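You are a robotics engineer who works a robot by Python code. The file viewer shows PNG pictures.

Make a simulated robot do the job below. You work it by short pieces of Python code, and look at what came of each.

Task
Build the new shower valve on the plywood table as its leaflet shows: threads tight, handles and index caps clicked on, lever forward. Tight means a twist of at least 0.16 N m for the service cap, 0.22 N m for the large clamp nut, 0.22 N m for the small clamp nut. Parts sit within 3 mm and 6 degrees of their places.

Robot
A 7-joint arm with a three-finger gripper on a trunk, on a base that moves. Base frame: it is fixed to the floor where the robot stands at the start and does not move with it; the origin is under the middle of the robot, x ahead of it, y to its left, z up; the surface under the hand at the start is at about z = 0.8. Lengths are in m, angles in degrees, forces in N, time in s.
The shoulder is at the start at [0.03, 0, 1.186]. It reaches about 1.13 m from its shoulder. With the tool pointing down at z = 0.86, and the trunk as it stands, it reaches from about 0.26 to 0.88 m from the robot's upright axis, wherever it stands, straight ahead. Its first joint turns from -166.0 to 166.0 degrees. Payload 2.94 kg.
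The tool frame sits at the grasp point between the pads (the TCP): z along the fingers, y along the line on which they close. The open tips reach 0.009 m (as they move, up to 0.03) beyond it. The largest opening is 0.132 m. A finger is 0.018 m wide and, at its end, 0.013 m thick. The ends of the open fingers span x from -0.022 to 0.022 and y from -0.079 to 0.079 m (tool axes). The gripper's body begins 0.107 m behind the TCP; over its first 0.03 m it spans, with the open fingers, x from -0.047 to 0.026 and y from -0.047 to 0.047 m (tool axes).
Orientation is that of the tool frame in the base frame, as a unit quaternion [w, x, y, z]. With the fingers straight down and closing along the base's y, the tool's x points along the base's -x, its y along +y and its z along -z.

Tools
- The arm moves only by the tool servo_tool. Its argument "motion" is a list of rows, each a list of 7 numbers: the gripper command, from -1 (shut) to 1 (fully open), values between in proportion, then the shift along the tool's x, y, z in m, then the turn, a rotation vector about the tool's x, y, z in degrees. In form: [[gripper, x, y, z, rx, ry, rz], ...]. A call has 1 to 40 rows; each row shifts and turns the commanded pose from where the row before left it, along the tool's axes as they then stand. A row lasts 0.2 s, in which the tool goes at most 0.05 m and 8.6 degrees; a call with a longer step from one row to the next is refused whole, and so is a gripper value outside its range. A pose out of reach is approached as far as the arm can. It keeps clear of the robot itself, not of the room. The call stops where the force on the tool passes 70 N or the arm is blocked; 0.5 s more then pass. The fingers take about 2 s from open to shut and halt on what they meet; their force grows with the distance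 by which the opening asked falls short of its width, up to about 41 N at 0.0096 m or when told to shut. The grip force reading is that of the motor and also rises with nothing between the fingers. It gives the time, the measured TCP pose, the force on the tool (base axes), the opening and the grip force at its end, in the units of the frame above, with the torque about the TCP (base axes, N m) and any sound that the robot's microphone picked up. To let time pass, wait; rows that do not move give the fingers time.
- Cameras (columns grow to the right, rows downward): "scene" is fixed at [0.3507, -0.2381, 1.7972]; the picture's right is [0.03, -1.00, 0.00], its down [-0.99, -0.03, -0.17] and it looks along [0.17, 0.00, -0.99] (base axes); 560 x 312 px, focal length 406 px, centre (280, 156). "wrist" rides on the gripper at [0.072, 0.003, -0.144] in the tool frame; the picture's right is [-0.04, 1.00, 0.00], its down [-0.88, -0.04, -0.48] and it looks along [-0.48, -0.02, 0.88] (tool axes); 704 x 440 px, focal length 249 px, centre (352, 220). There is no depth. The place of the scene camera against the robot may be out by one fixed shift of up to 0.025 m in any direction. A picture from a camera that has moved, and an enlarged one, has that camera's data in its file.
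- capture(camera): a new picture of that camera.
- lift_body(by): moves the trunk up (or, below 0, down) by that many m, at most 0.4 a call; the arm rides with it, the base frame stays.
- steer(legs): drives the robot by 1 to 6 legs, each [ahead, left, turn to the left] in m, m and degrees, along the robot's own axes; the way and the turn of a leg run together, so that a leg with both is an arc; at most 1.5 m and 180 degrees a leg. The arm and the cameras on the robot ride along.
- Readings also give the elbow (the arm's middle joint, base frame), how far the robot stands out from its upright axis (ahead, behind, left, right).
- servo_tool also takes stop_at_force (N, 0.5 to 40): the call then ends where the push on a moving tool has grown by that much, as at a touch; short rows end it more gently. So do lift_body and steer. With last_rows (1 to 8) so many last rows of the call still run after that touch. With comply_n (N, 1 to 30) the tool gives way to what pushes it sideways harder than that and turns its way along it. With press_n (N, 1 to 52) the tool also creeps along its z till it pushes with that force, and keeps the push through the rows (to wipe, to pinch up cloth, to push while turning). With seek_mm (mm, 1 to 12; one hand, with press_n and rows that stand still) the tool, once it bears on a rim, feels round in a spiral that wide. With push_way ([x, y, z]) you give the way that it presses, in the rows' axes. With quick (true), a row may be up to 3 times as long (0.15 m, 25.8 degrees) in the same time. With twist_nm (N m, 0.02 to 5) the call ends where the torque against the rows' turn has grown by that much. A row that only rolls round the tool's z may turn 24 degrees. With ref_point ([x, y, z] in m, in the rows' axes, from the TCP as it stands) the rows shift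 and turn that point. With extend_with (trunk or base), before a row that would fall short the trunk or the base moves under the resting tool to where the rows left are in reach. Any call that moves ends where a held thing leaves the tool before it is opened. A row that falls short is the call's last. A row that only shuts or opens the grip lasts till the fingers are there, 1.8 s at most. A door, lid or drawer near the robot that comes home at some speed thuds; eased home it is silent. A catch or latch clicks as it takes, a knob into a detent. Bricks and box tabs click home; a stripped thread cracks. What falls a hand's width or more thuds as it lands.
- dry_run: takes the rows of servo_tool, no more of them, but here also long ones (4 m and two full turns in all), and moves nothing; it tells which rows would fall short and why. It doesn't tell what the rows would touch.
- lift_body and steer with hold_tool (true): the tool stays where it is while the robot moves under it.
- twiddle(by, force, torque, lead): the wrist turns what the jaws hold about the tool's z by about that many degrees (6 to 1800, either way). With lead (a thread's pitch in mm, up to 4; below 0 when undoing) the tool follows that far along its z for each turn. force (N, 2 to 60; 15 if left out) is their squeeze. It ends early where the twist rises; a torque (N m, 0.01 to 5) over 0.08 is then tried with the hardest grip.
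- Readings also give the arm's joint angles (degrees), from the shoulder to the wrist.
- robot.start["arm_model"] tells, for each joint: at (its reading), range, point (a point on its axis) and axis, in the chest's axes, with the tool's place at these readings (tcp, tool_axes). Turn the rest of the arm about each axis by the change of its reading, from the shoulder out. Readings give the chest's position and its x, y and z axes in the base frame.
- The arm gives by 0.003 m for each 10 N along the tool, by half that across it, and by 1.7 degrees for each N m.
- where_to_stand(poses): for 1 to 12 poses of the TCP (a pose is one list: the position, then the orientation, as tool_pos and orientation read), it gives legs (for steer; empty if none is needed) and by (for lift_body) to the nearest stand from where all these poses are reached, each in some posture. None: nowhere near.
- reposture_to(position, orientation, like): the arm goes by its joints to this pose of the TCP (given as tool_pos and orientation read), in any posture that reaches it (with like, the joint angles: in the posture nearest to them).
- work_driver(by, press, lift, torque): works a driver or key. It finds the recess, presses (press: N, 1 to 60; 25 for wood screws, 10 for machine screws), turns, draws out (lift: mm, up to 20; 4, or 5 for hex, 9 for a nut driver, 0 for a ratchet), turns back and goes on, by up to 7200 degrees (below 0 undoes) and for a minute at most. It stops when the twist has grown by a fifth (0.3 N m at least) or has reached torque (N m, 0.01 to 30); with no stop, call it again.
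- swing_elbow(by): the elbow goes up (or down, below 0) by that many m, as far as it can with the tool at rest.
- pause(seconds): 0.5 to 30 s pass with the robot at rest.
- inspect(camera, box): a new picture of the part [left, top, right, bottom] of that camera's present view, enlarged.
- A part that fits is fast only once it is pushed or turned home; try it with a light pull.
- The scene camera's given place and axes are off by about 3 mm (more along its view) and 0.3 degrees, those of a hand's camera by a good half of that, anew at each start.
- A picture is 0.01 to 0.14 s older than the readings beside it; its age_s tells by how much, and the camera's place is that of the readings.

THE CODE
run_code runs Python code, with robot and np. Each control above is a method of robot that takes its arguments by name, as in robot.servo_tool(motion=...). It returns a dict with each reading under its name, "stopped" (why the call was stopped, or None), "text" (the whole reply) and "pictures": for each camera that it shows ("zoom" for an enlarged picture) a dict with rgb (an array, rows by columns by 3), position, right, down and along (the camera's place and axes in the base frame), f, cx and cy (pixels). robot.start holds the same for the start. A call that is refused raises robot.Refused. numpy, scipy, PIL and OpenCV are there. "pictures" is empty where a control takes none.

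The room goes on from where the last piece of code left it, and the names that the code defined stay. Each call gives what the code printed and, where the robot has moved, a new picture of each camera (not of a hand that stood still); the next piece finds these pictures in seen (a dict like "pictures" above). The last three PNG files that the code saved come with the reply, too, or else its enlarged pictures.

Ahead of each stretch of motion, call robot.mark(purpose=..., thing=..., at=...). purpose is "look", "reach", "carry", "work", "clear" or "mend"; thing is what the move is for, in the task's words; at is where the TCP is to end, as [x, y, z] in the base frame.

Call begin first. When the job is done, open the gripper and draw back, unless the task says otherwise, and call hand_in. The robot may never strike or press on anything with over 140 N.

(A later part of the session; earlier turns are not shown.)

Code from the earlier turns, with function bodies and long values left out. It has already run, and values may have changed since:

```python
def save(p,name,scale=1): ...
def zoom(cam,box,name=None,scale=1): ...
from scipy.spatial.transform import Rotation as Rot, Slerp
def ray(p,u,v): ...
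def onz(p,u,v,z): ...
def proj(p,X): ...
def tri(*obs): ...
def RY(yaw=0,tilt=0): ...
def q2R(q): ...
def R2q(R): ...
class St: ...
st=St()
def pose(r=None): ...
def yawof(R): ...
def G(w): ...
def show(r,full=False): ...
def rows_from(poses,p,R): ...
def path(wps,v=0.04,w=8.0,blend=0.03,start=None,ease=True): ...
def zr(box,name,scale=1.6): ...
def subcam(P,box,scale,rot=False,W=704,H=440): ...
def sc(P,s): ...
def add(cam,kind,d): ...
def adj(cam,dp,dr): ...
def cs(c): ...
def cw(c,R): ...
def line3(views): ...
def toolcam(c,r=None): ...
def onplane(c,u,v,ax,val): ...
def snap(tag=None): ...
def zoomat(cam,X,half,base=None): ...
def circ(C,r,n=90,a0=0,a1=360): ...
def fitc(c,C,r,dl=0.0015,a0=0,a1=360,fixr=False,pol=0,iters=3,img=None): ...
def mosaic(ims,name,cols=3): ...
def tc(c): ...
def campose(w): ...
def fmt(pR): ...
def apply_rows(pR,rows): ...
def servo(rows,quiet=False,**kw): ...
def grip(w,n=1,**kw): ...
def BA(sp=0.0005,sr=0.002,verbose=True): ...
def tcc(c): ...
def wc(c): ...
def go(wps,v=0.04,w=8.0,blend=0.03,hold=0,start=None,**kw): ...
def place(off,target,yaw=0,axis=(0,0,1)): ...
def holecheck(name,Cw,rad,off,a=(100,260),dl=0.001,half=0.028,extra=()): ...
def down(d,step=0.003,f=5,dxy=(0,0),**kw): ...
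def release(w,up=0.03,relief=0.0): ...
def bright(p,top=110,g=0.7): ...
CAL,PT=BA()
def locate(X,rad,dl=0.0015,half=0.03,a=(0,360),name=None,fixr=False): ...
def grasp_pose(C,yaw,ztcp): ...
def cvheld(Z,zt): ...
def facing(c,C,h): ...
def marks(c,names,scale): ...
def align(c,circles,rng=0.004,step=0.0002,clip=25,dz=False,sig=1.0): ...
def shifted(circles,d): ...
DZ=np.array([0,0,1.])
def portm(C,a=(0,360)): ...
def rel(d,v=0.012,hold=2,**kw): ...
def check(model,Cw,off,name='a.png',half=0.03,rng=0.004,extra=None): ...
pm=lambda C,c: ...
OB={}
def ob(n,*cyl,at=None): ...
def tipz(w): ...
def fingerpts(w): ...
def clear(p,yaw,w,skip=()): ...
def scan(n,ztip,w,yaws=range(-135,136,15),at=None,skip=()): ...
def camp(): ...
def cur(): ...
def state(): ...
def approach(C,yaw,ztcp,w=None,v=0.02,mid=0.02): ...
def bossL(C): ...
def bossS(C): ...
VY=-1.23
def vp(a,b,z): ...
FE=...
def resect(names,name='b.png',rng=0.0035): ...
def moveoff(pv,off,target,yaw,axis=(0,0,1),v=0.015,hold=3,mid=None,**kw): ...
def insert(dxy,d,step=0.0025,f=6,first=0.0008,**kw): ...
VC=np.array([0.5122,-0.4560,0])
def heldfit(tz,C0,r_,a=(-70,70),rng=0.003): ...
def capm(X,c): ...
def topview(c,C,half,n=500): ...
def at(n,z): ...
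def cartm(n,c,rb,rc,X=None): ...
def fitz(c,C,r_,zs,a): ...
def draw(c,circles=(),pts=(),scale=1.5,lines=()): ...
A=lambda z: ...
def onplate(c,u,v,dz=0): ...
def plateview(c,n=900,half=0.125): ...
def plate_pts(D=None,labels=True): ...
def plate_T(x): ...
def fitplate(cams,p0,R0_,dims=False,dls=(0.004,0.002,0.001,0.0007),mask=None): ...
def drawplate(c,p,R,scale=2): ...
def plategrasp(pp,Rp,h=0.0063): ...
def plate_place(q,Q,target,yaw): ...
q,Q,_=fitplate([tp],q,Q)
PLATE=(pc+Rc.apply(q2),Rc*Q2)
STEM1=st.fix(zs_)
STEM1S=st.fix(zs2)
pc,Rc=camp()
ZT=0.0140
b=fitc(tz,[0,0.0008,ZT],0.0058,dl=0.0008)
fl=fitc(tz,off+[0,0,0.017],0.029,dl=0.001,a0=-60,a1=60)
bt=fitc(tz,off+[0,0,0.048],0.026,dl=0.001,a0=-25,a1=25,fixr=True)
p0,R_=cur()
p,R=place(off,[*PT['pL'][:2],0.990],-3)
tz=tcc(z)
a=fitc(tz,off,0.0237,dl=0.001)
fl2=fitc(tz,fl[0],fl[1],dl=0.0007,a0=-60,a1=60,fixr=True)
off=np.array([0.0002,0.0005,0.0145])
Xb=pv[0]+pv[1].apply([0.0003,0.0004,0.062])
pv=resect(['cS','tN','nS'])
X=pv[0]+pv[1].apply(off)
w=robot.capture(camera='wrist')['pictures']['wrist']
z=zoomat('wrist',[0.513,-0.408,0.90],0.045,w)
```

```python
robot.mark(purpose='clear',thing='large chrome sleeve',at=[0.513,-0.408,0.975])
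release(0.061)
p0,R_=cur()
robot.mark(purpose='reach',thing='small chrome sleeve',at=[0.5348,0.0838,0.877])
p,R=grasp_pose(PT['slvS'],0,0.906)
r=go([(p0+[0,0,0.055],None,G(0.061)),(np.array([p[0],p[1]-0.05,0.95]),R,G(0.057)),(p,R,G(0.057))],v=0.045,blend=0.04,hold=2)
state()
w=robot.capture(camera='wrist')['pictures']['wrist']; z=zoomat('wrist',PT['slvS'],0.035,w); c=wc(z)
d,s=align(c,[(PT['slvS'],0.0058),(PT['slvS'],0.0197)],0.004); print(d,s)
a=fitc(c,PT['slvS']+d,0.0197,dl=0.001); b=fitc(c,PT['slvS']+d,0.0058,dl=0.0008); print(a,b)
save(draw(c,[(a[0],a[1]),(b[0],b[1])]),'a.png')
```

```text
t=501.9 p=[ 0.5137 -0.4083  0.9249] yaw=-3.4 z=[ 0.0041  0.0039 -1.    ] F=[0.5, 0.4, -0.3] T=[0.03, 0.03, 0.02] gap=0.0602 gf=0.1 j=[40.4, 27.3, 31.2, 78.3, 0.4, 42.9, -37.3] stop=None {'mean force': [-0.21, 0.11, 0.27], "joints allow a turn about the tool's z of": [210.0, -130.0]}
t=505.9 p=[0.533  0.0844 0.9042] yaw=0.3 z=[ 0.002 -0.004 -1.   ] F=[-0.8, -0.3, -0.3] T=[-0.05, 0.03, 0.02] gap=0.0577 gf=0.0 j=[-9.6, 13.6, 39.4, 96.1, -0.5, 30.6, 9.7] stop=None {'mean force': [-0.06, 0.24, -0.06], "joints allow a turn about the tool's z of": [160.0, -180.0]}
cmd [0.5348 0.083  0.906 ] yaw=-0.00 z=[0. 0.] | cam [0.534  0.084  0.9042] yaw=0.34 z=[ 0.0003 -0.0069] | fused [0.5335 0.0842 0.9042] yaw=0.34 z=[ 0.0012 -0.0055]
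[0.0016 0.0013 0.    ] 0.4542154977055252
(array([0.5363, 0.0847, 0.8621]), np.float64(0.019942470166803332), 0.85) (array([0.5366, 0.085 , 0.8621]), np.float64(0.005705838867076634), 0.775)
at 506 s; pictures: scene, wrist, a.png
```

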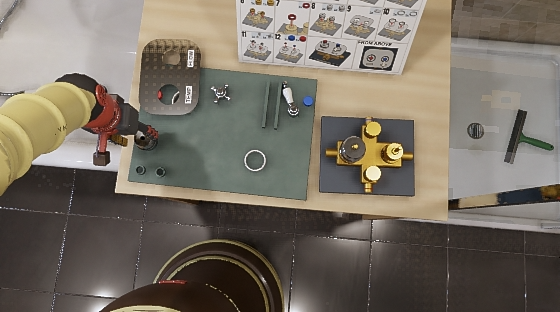

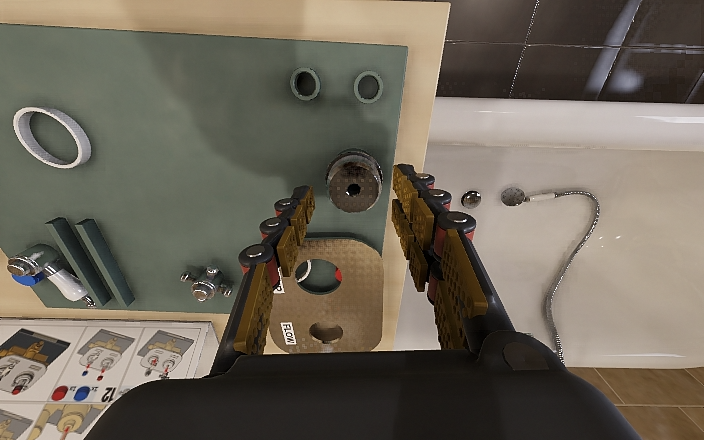

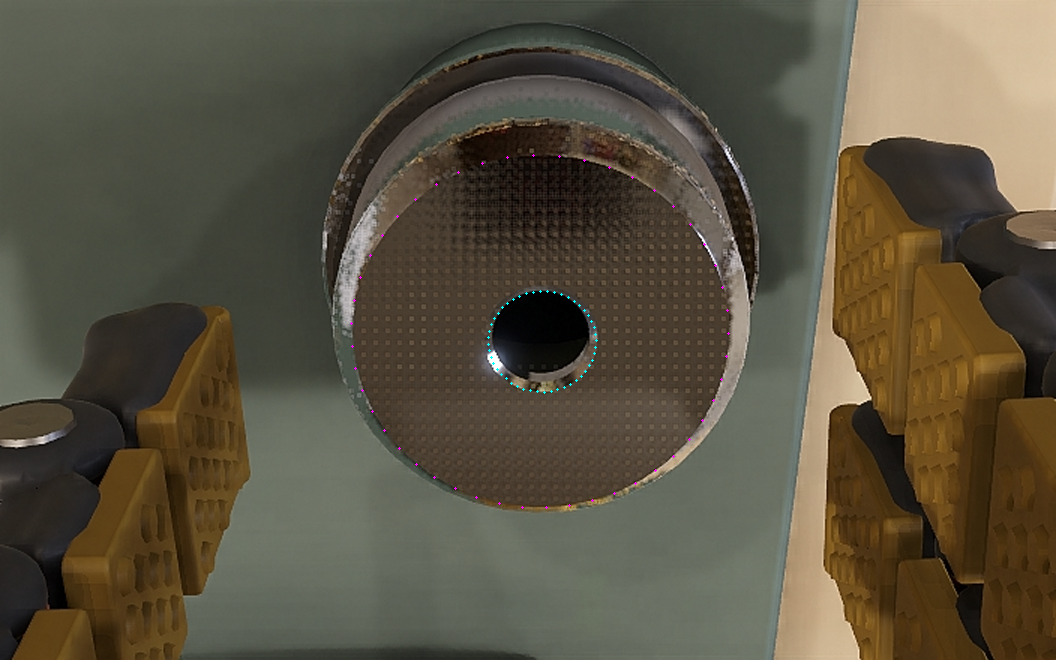

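```python
C1=a[0].copy()
r=approach(C1,0,0.8768,w=0.054,v=0.02,mid=0.012); state()
r=grip(0.0375)
w=robot.capture(camera='wrist')['pictures']['wrist']; z=zoomat('wrist',C1,0.035,w); tz=tcc(z)
pf,Rf=cur(); ZT=pf[2]-0.8617; print('ZT',ZT,fmt((pf,Rf)))
a=fitc(tz,[0,0.0008,ZT],0.0198,dl=0.001); b=fitc(tz,[0,0.0008,ZT],0.0058,dl=0.0008); print(a,b)
bt=fitc(tz,a[0]+[0,0,0.048],0.0221,dl=0.001,a0=-25,a1=25,fixr=True); print(bt)
save(draw(tz,[(a[0],a[1]),(bt[0],bt[1])]),'b.png')
if 0.041<r['opening']<0.047 if 'opening' in r else True:
    off=a[0].copy()
    robot.mark(purpose='carry',thing='small chrome sleeve',at=[0.5112,-0.504,0.925])
    p0,R_=cur()
    p,R=place(off,[*PT['pS'][:2],0.990],-3)
    r=go([(p0+[0,0,0.07],None,None),(np.array([p[0]+0.008,p[1]+0.2,p[2]+0.012]),R,None),(p+[0,0,0.010],R,None),(p,R,None)],v=0.045,blend=0.035,hold=2)
    state()
    w=robot.capture(camera='wrist')['pictures']['wrist']; z=zoomat('wrist',[0.511,-0.504,0.97],0.045,w); tz=tcc(z)
    a=fitc(tz,off,0.0198,dl=0.001); print(a)
    save(draw(tz,[(a[0],a[1]),(bt[0],bt[1])]),'a.png')
```

```text
t=507.2 p=[0.5355 0.0838 0.8759] yaw=-0.0 z=[ 0.    -0.004 -1.   ] F=[-0.4, 0.7, -0.6] T=[-0.01, -0.01, -0.02] gap=0.0544 gf=0.1 j=[-9.4, 16.4, 40.5, 94.5, -0.2, 28.4, 9.5] stop=None {"joints allow a turn about the tool's z of": [160.0, -180.0]}
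cmd [0.5358 0.0841 0.8768] yaw=-0.00 z=[0. 0.] | cam [0.5355 0.084  0.8764] yaw=0.00 z=[-0.0038 -0.0022] | fused [0.5355 0.0839 0.8762] yaw=0.00 z=[-0.0019 -0.0031]
t=508.2 p=[0.5357 0.0839 0.8764] yaw=-0.0 z=[ 0.    -0.004 -1.   ] F=[-0.8, 0.6, 0.4] T=[0.05, -0.01, -0.01] gap=0.0445 gf=25.3 j=[-9.4, 16.5, 40.4, 94.5, -0.2, 28.5, 9.5] stop=None {'mean force': [-0.2, 0.41, 0.19], "joints allow a turn about the tool's z of": [160.0, -180.0]}
ZT 0.015054015301244283 [0.5353 0.0836 0.8768] yaw=-0.00 z=[-0.0021 -0.0034]
(array([0.0001, 0.0005, 0.0151]), np.float64(0.019939381440228162), 0.85) (array([-0.0001,  0.0006,  0.0151]), np.float64(0.005728298906268621), 0.775)
(array([0.0003, 0.0012, 0.0631]), 0.0221, 0.09166666666666667)
t=512.7 p=[ 0.5093 -0.5064  1.0045] yaw=-3.1 z=[ 0.0042  0.0079 -1.    ] F=[0.7, 0.4, -0.4] T=[0.01, 0.0, -0.03] gap=0.0445 gf=24.8 j=[46.8, 31.8, 23.7, 68.3, 0.6, 56.1, -44.1] stop=None {'mean force': [0.22, -0.19, -0.76], "joints allow a turn about the tool's z of": [210.0, -120.0]}
cmd [ 0.5113 -0.5045  1.0051] yaw=-3.00 z=[ 0. -0.] | cam [ 0.5094 -0.5068  1.0029] yaw=-3.09 z=[0.0012 0.0085] | fused [ 0.5094 -0.5066  1.0037] yaw=-3.09 z=[0.0027 0.0082]
(array([0.0002, 0.0005, 0.0151]), np.float64(0.01991549460649551), 0.9166666666666666)
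at 513 s; pictures: scene, wrist, b.png, a.png
```

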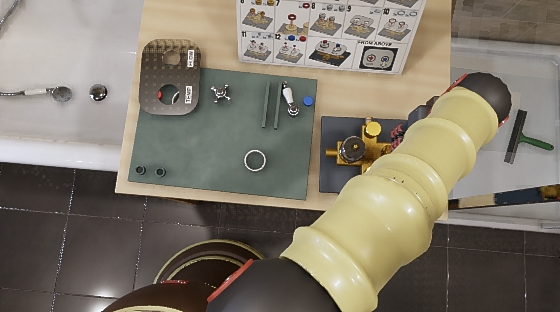

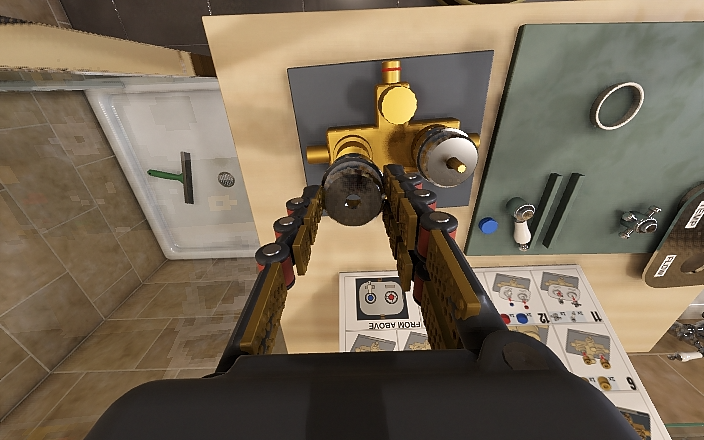

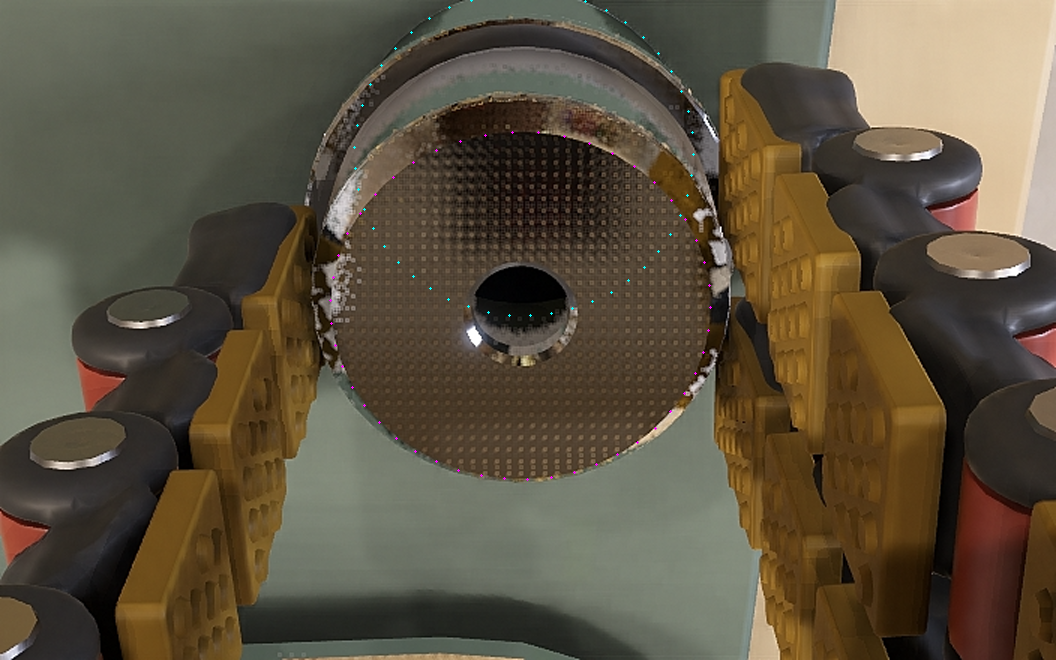

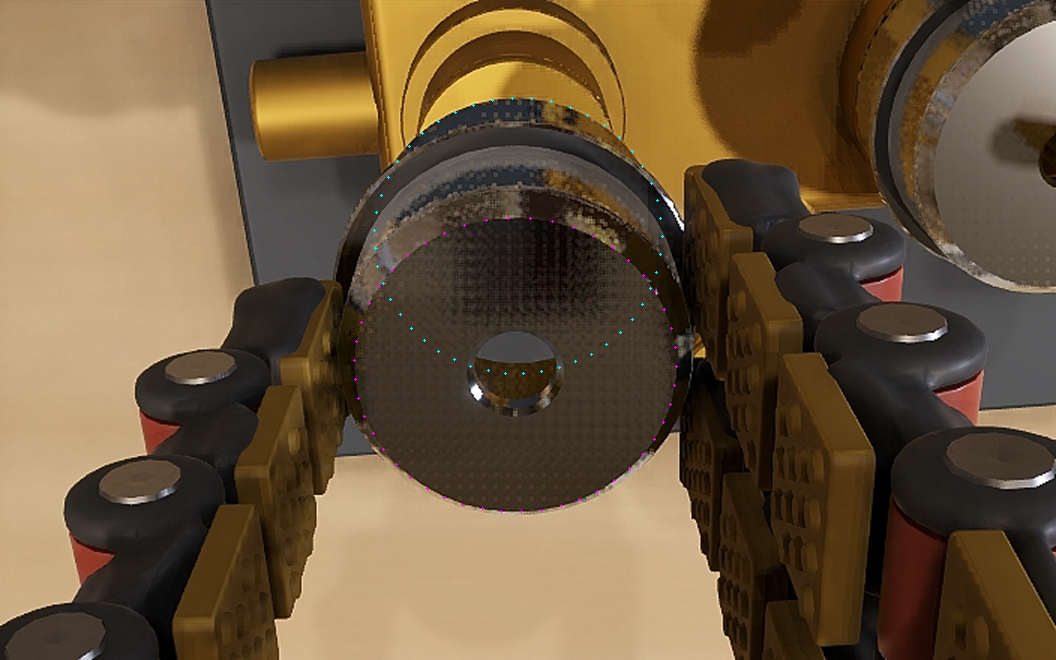

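```python
bt=fitc(tz,a[0]+[0,0,0.048],0.0222,dl=0.001,a0=-25,a1=25,fixr=True); print(bt)
FE['sL']=lambda c:[(np.r_[PT['pL'][:2],0.910],0.0238)]
FE['sS']=lambda c:[(np.r_[PT['pS'][:2],0.910],0.0199)]
st.arc2=60
pv=resect(['cS','tN','sL'],'c.png')
off=np.array([0.0002,0.0005,0.0151])
print(pv[0]+pv[1].apply(off))
r=moveoff(pv,off,[*PT['pS'][:2],0.9410],-3,v=0.02,mid=0.025,hold=2)
st.arc2=50
pv=resect(['cS','tN','sL'])
X=pv[0]+pv[1].apply(off); Xb=pv[0]+pv[1].apply(bt[0]); print(X,Xb,PT['pS'][:2]-Xb[:2])
w=robot.capture(camera='wrist')['pictures']['wrist']; z=zoomat('wrist',[0.511,-0.504,0.91],0.04,w)
save(draw(st.fix(z),[(np.r_[PT['pS'][:2],0.862],0.0225),(np.r_[PT['pS'][:2],0.8895],0.0188),(np.r_[PT['pS'][:2],0.9300],0.0042)]),'a.png')
```

```text
(array([0.0002, 0.0009, 0.0631]), 0.0222, 1.0)
   cS [ 0.0001 -0.001 ] 0.95
   tN [ 0.0003 -0.0009] 0.76
   sL [ 0.0007 -0.0012] 0.68
  corr [-0.0004  0.0009  0.0001 -0.     -0.0003  0.0027] res 1.3 tool [ 0.5091 -0.5057  1.0031] yaw=-2.94 z=[0.0015 0.0085]
[ 0.509  -0.5051  0.988 ]
t=514.0 p=[ 0.5142 -0.5039  0.9554] yaw=-3.1 z=[-0.0022 -0.0059 -1.    ] F=[0.1, 0.1, -1.5] T=[-0.05, -0.02, 0.01] gap=0.0445 gf=24.9 j=[46.2, 34.3, 25.6, 68.2, -0.2, 51.5, -43.0] stop=None {'mean force': [-0.13, 0.16, -0.77], "joints allow a turn about the tool's z of": [210.0, -130.0]}
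   cS [-0.0014 -0.0009] 0.93
   tN [-0.0013 -0.0006] 0.69
   sL [-0.0008 -0.0011] 0.71
  corr [ 0.0011  0.0006  0.0001 -0.0001 -0.0013  0.0047] res 1.1 tool [ 0.5127 -0.5039  0.9552] yaw=-2.88 z=[-0.0029 -0.0059]
[ 0.5125 -0.5035  0.9401] [ 0.5124 -0.5034  0.8922] [-0.0012 -0.0006]
at 514 s; pictures: scene, wrist, c.png, b.png, a.png
```

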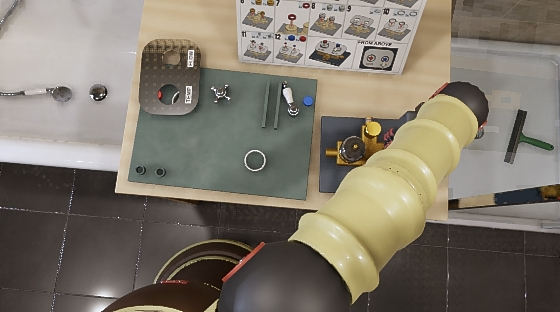

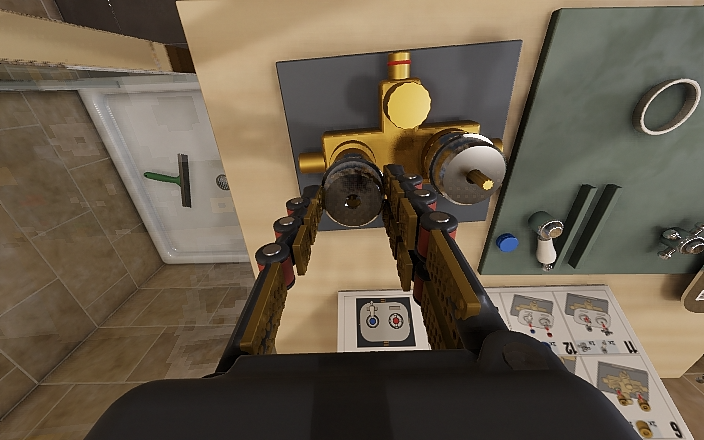

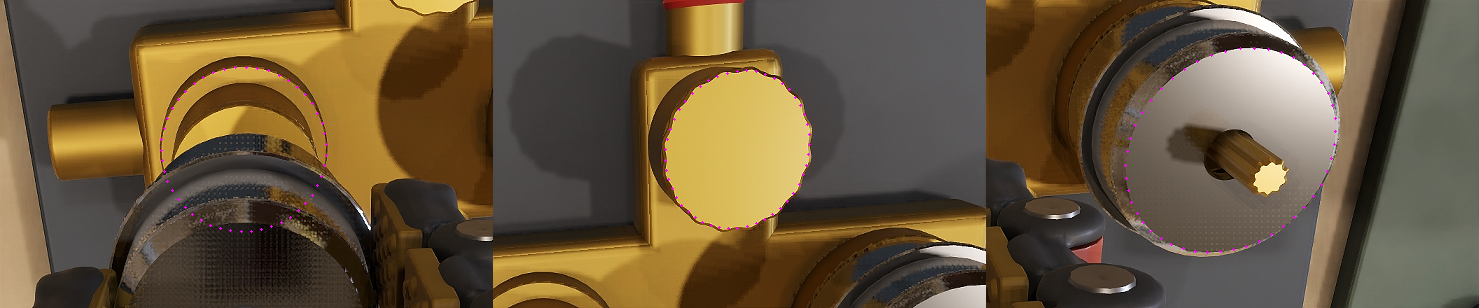

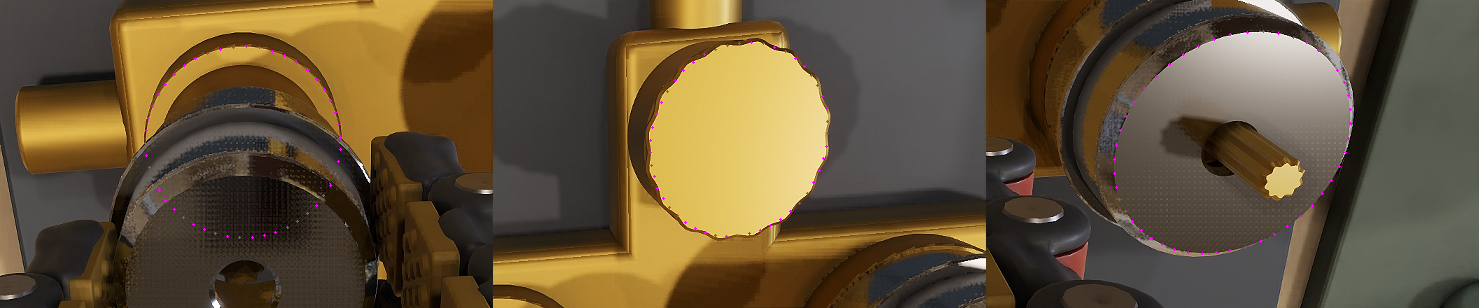

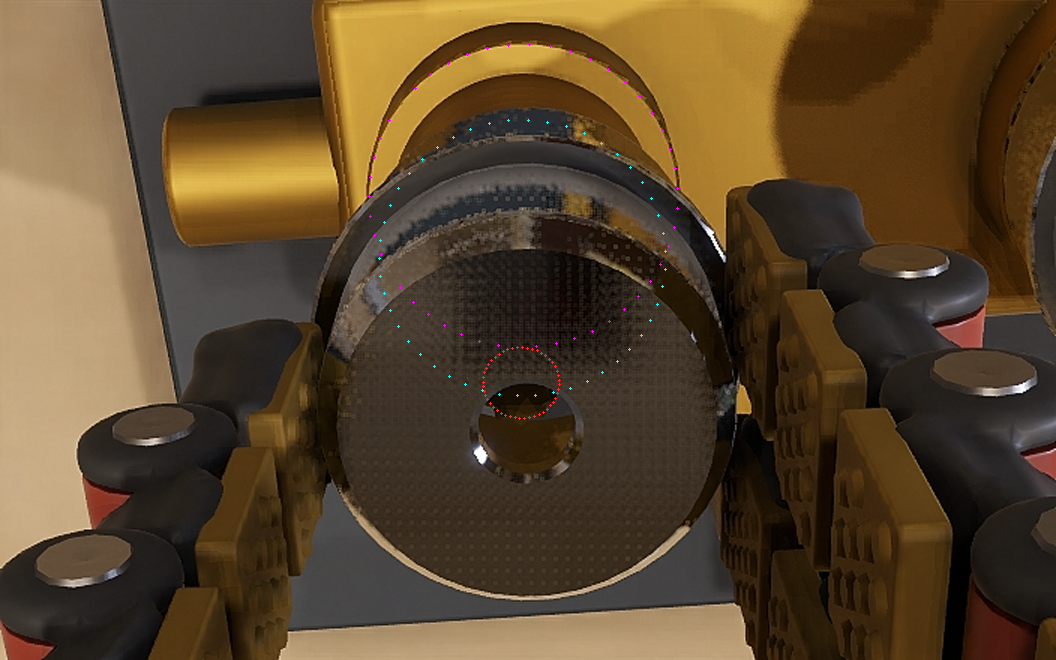

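```python
r=insert([-0.0010,-0.0005],0.033,step=0.003,f=6,first=0.0005)
state()
pv=resect(['tN','sL'])
X=pv[0]+pv[1].apply(off); print(X,PT['pS'][:2]-X[:2])
w=robot.capture(camera='wrist')['pictures']['wrist']; z=zoomat('wrist',[0.511,-0.504,0.90],0.04,w)
print(fitc(tcc(z),off,0.0199,dl=0.001))
save(draw(st.fix(z),[(np.r_[PT['pS'][:2],0.862],0.0225),(np.r_[PT['pS'][:2],0.9300],0.0042)]),'a.png')
```

```text
t=517.3 p=[ 0.5124 -0.5051  0.9242] yaw=-3.1 z=[-0.0022 -0.0059 -1.    ] F=[0.1, 0.5, 0.5] T=[-0.06, -0.03, -0.01] gap=0.0445 gf=24.7 j=[46.4, 36.3, 26.6, 67.7, -0.3, 48.9, -43.1] stop=stopped in row 12: the force on the tool changed by as much as was asked; the commanded pose now lies on the row's line, as far along as the tool got {"joints allow a turn about the tool's z of": [210.0, -120.0], 'stopped in row 12': "the force on the tool changed by as much as was asked; the commanded pose now lies on the row's line, as far along as the tool got"}
cmd [ 0.512  -0.5051  0.9247] yaw=-3.15 z=[-0.0026 -0.0064] | cam [ 0.5116 -0.505   0.9251] yaw=-3.21 z=[-0.0029 -0.0069] | fused [ 0.512  -0.5051  0.9247] yaw=-3.15 z=[-0.0026 -0.0064]
   tN [0.0003 0.0007] 0.59
   sL [0.0009 0.0002] 0.76
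  corr [-0.0001 -0.0005 -0.0004 -0.0007 -0.0005  0.0074] res 0.7 tool [ 0.5116 -0.5051  0.9248] yaw=-2.79 z=[-0.0024 -0.0076]
[ 0.5114 -0.5047  0.9097] [-0.0003  0.0008]
(array([0.0002, 0.0006, 0.0151]), np.float64(0.019893295253207863), 0.975)
at 517 s; pictures: scene, wrist, b.png, a.png
```

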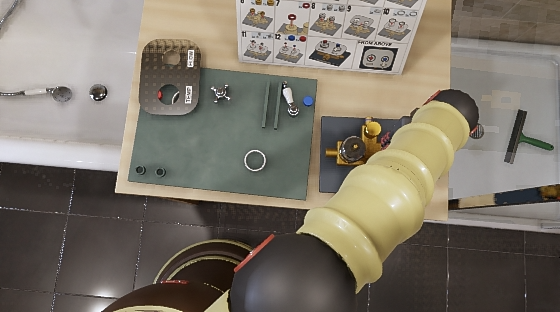

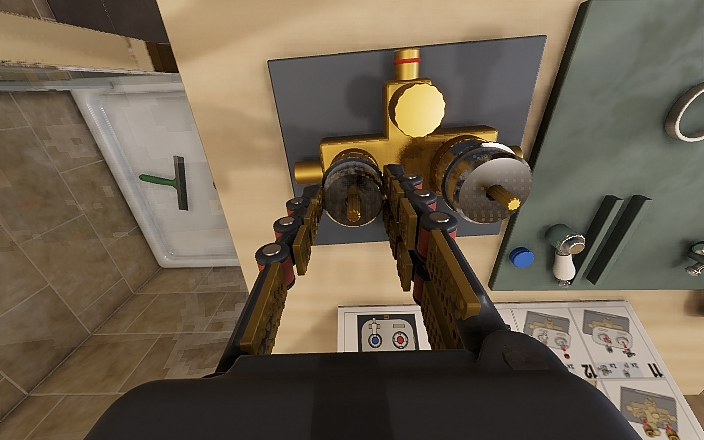

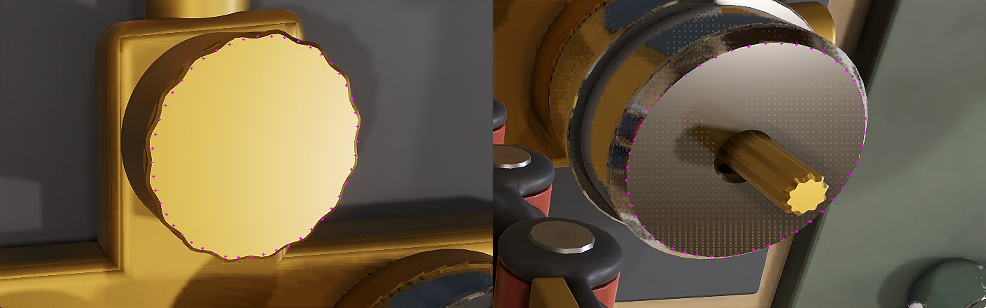

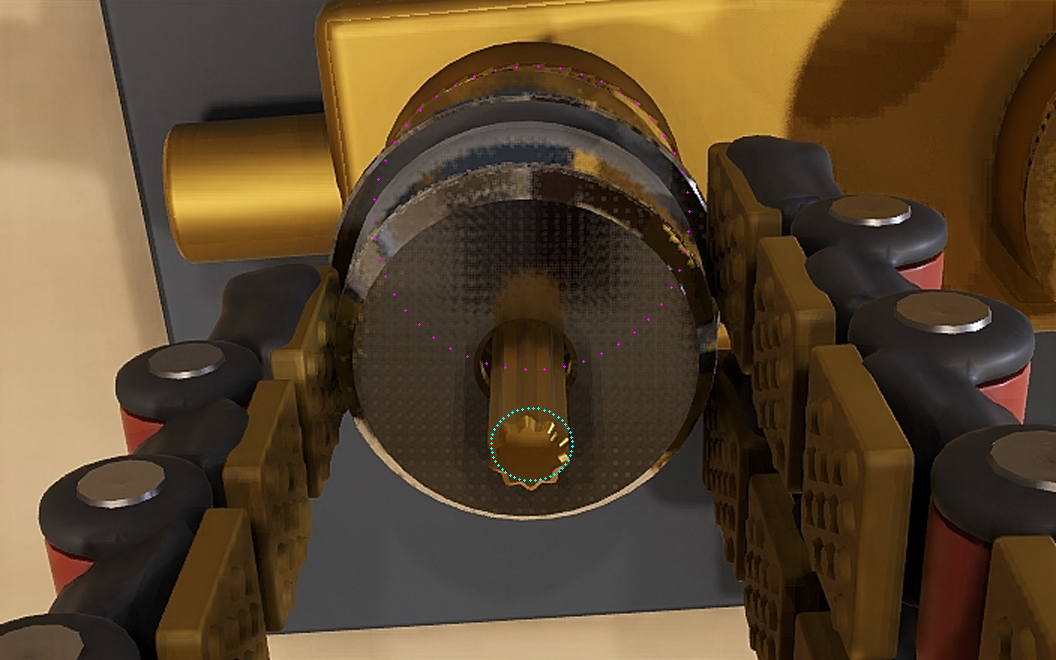

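```python
print(PLATE[0],PLATE[1].as_euler('zyx',degrees=True)); print(q,Q.as_euler('xyz',degrees=True)); print(list(OB.keys()))
STEM2=st.fix(zoomat('wrist',[0.513,-0.408,0.93],0.008,w)); STEM2S=st.fix(zoomat('wrist',[0.5112,-0.504,0.93],0.008,w))
mosaic([topview(STEM2,[*PT['pL'][:2],0.930],0.008,400),topview(STEM2S,[*PT['pS'][:2],0.930],0.008,400),topview(STEM1,[*PT['pL'][:2],0.930],0.008,400),topview(STEM1S,[*PT['pS'][:2],0.930],0.008,400)],'a.png',2)
```

```text
[0.7023 0.0397 0.8283] [90.1903  0.0802  0.0096]
[-0.0003 -0.0391  0.0052] [-179.0533    0.2405    0.007 ]
['slvL', 'slvS', 'ringL', 'red', 'blue', 'wtip', 'gtip', 'holder', 'cross', 'lever', 'plate', 'rails', 'holder2', 'ringS', 'stop']
at 517 s; pictures: a.png
```

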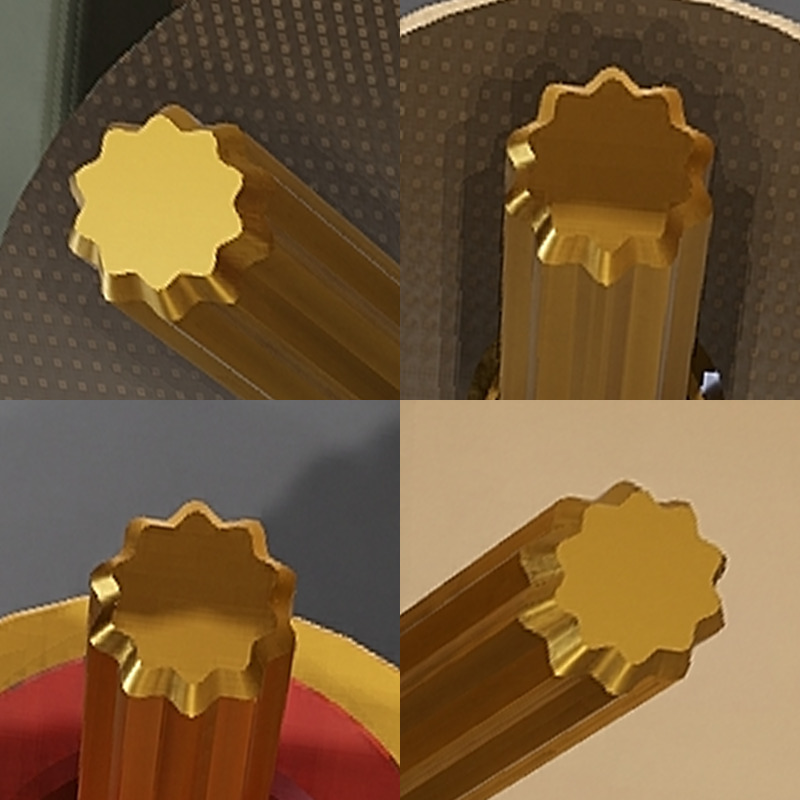

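```python
for n in ['slvL','slvS','stop']: OB.pop(n,None)
robot.mark(purpose='clear',thing='small chrome sleeve',at=[0.511,-0.504,0.98])
release(0.054)
p0,R_=cur()
p,R=plategrasp(PLATE[0],PLATE[1],0.005); print(fmt((p,R)))
robot.mark(purpose='reach',thing='cover plate',at=[round(float(k),4) for k in p])
r=go([(p0+[0,0,0.06],None,G(0.056)),(np.array([0.60,-0.16,0.975]),RY(-55),G(0.11)),(p+[-0.015,-0.015,0.07],R,1),(p+[0,0,0.028],R,1)],v=0.045,blend=0.05,hold=2)
state()
w=robot.capture(camera='wrist')['pictures']['wrist']; c=wc(w)
z1=zoomat('wrist',PLATE[0]+[-0.048,0,0],0.05,w); z2=zoomat('wrist',PLATE[0]+[0.048,0,0],0.06,w)
pp,Rp,_=fitplate([c,wc(z1),wc(z2)],PLATE[0],PLATE[1])
save(drawplate(c,pp,Rp),'a.png')
```

```text
t=518.3 p=[ 0.5124 -0.5051  0.9241] yaw=-3.1 z=[-0.0042 -0.0059 -1.    ] F=[-0.7, 0.7, 0.1] T=[-0.01, -0.01, -0.04] gap=0.0544 gf=0.1 j=[46.4, 36.3, 26.5, 67.7, -0.3, 49.0, -43.1] stop=None {'mean force': [0.1, 0.15, 0.16], "joints allow a turn about the tool's z of": [210.0, -120.0]}
[0.7404 0.0398 0.8333] yaw=-89.81 z=[-0.0014  0.0002]
t=523.2 p=[0.7412 0.0399 0.8632] yaw=-89.9 z=[ 0.0028  0.0028 -1.    ] F=[-0.1, -0.2, -0.2] T=[0.04, 0.0, 0.01] gap=0.1312 gf=0.0 j=[-3.0, 42.8, 27.0, 63.6, 0.4, 46.1, 92.8] stop=None {'mean force': [0.15, -0.09, 0.06], "joints allow a turn about the tool's z of": [80.0, -260.0]}
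cmd [0.7404 0.0398 0.8613] yaw=-89.81 z=[-0.0014  0.0002] | cam [0.7411 0.0383 0.8643] yaw=-90.07 z=[0.0024 0.0075] | fused [0.7411 0.0391 0.8637] yaw=-89.99 z=[0.0026 0.0051]
plate [0.7022 0.0387 0.8296] normal [ 0.0013 -0.0047  1.    ] a-axis [-0.0021  1.      0.0047] dims [0.075 0.1   0.027 0.023 0.048] n 154 med 0.11
at 523 s; pictures: scene, wrist, a.png
```

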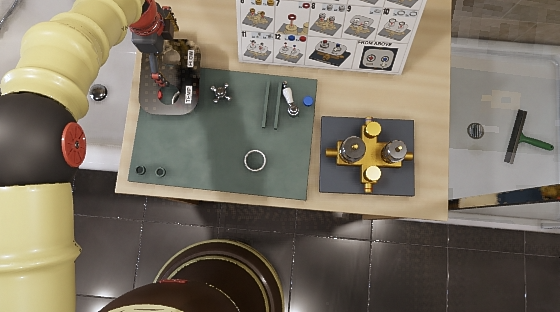

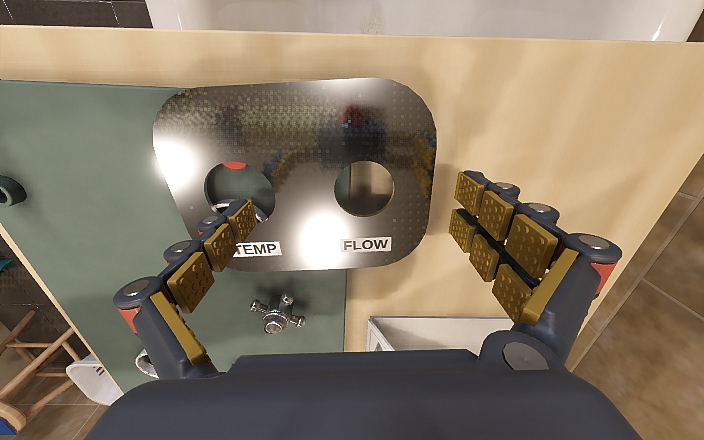

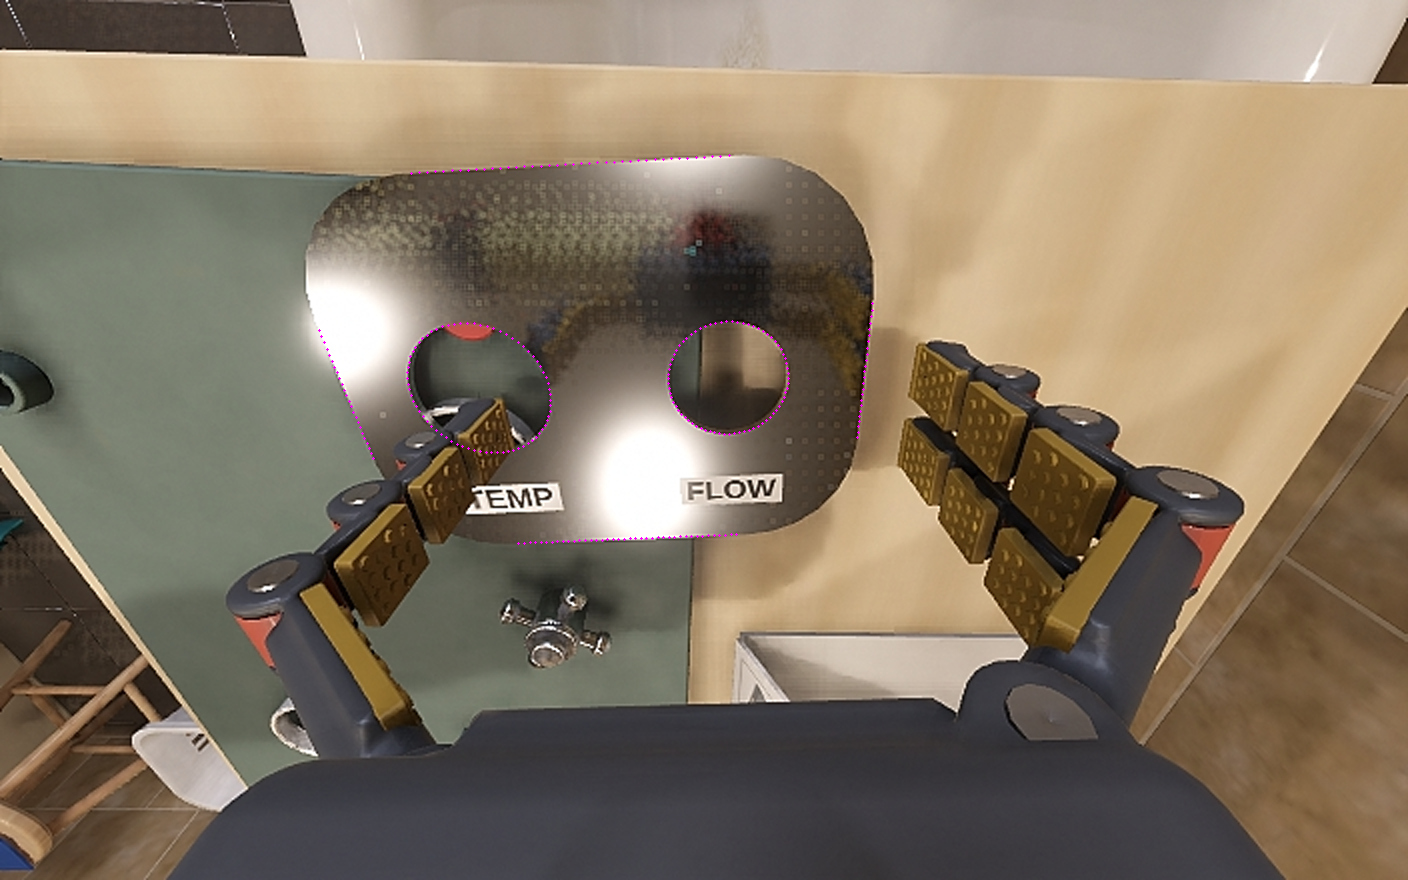

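```python
CR1=wc(zoomat('wrist',PT['cross']-0.01*DZ,0.04,w)); save(CR1,'c.png',1.3)
pc,Rc=camp(); pf,Rf=cur()
Rl=Rot.from_euler('z',Rp.as_euler('zyx',degrees=True)[0],degrees=True)
p,R=plategrasp(pp,Rl,0.0052); p+=(pf-pc); print(fmt((p,R)))
r=go([(p+[0,0,0.012],R,1),(p,R,1)],v=0.012,start=(pf,Rf),stop_at_force=3,hold=1)
state()
w=robot.capture(camera='wrist')['pictures']['wrist']
z1=zoomat('wrist',PLATE[0]+[-0.048,0,0],0.05,w); z2=zoomat('wrist',PLATE[0]+[0.048,0,0],0.06,w)
qq,QQ,_=fitplate([tcc(w),tcc(z1),tcc(z2)],q,Q); print(QQ.as_euler('xyz',degrees=True))
save(drawplate(tcc(w),qq,QQ),'a.png')
```

```text
[0.7403 0.0395 0.8343] yaw=-89.88 z=[0. 0.]
t=524.8 p=[0.7405 0.0402 0.8336] yaw=-89.7 z=[ 0.     -0.0057 -1.    ] F=[-0.5, -0.7, -0.2] T=[0.03, 0.0, 0.01] gap=0.1312 gf=0.1 j=[-3.2, 45.2, 27.6, 62.6, -0.2, 44.3, 93.0] stop=None {"joints allow a turn about the tool's z of": [80.0, -260.0]}
cmd [0.7403 0.0395 0.8343] yaw=-89.88 z=[-0.  0.] | cam [0.7406 0.0395 0.8339] yaw=-89.69 z=[ 0.0002 -0.0015] | fused [0.7406 0.0398 0.8338] yaw=-89.68 z=[ 0.0001 -0.0036]
plate [ 0.0008 -0.0374  0.005 ] normal [-0.0019 -0.     -1.    ] a-axis [ 1.      0.0025 -0.0019] dims [0.075 0.1   0.027 0.023 0.048] n 199 med 0.1
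[179.9978   0.1069   0.1424]
at 525 s; pictures: scene, wrist, c.png, a.png
```

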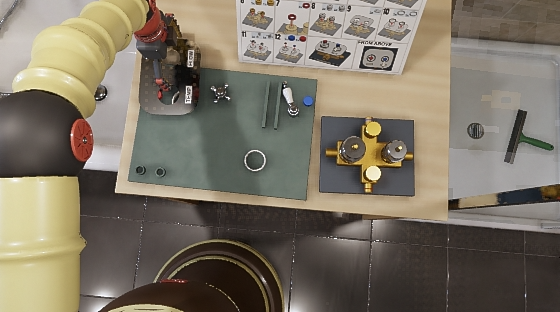

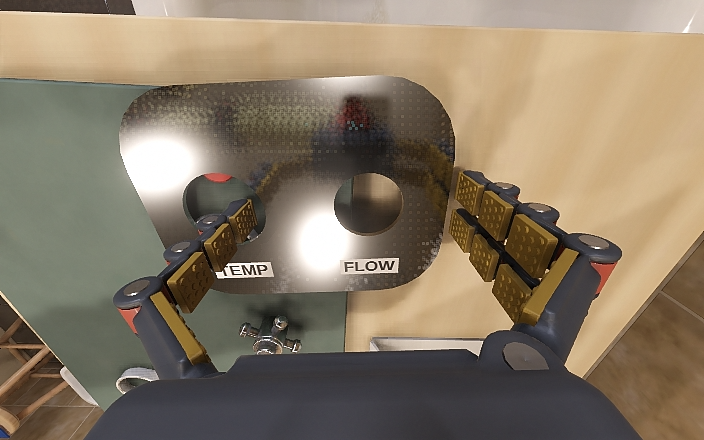

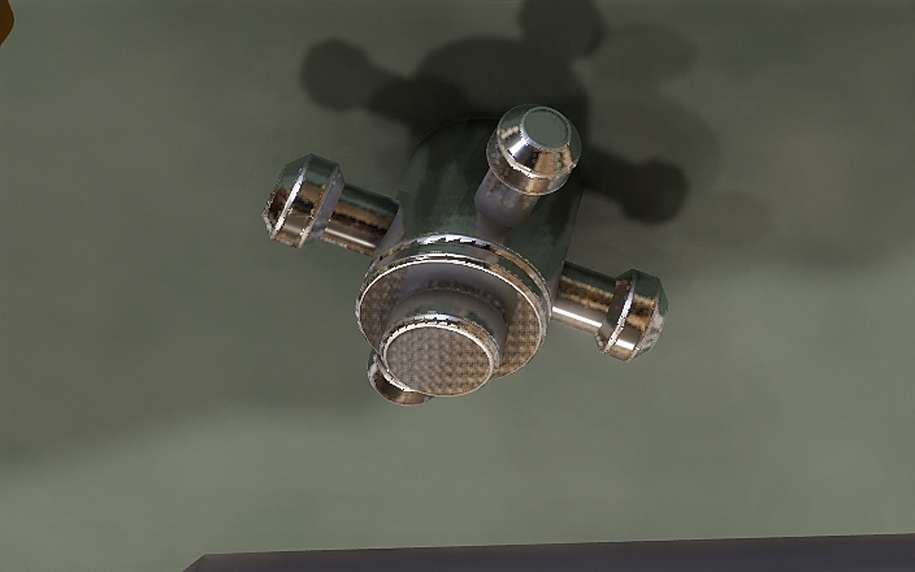

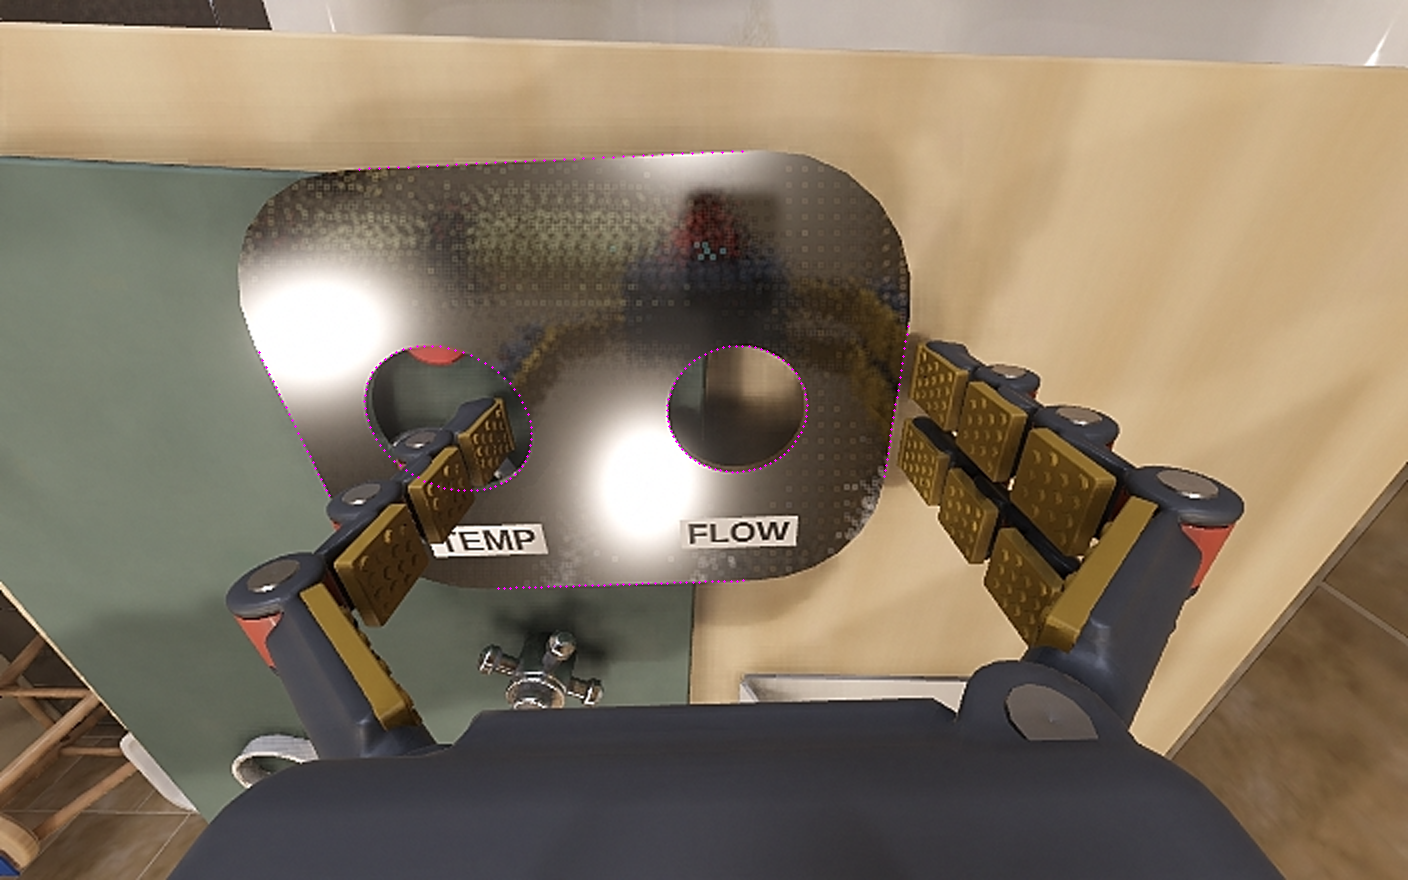

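```python
r=grip(0.112)
def platefit(q0,Q0,name='a.png'):
    w=robot.capture(camera='wrist')['pictures']['wrist']; t=tcc(w)
    pc,Rc=campose(w)
    z1=zoomat('wrist',pc+Rc.apply(q0+Q0.apply([0,0.048,0])),0.05,w); z2=zoomat('wrist',pc+Rc.apply(q0+Q0.apply([0,-0.048,0])),0.06,w)
    qq,QQ,_=fitplate([t,tcc(z1),tcc(z2)],q0,Q0,dls=(0.002,0.001,0.0007)); print('euler',QQ.as_euler('xyz',degrees=True))
    if name: save(drawplate(t,qq,QQ),name)
    return qq,QQ
q,Q=platefit(qq,QQ)
gap=[v for k,v in r.items() if 'open' in k][0]; print(gap)
if 0.119<gap<0.123 and abs(q[2]-0.005)<0.0015:
    p,R=plate_place(q,Q,[VC[0],VC[1],0.952],VY); print(fmt((p,R)))
    robot.mark(purpose='carry',thing='cover plate',at=[round(float(p[0]),4),round(float(p[1]),4),0.922])
    p0,R_=cur()
    r=go([(p0+[0,0,0.045],None,None),(np.array([0.645,-0.04,0.945]),RY(-112),None),(np.array([0.55,-0.25,0.975]),RY(-152),None),(p+[0,0.01,0.014],R,None),(p,R,None)],v=0.03,w=6,blend=0.04,hold=3)
    state()
    q,Q=platefit(q,Q)
```

```text
t=525.8 p=[0.7397 0.0397 0.8357] yaw=-89.7 z=[ 0.     -0.0057 -1.    ] F=[1.8, -0.3, 0.5] T=[0.01, -0.03, -0.02] gap=0.1203 gf=35.5 j=[-3.2, 45.1, 27.6, 62.7, -0.3, 44.2, 93.1] stop=None {'mean force': [0.9, -0.15, 0.23], "joints allow a turn about the tool's z of": [80.0, -260.0]}
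plate [ 0.0004 -0.039   0.0054] normal [-0.0082 -0.0055 -1.    ] a-axis [ 0.9999 -0.0076 -0.0082] dims [0.075 0.1   0.027 0.023 0.048] n 178 med 0.26
euler [179.6837   0.468   -0.4349]
Traceback (most recent call last):
  File "code117", line 10, in <module>
    gap=[v for k,v in r.items() if 'open' in k][0]; print(gap)
        ~~~~~~~~~~~~~~~~~~~~~~~~~~~~~~~~~~~~~~~^^^
IndexError: list index out of range
at 526 s; pictures: scene, wrist, a.png
```

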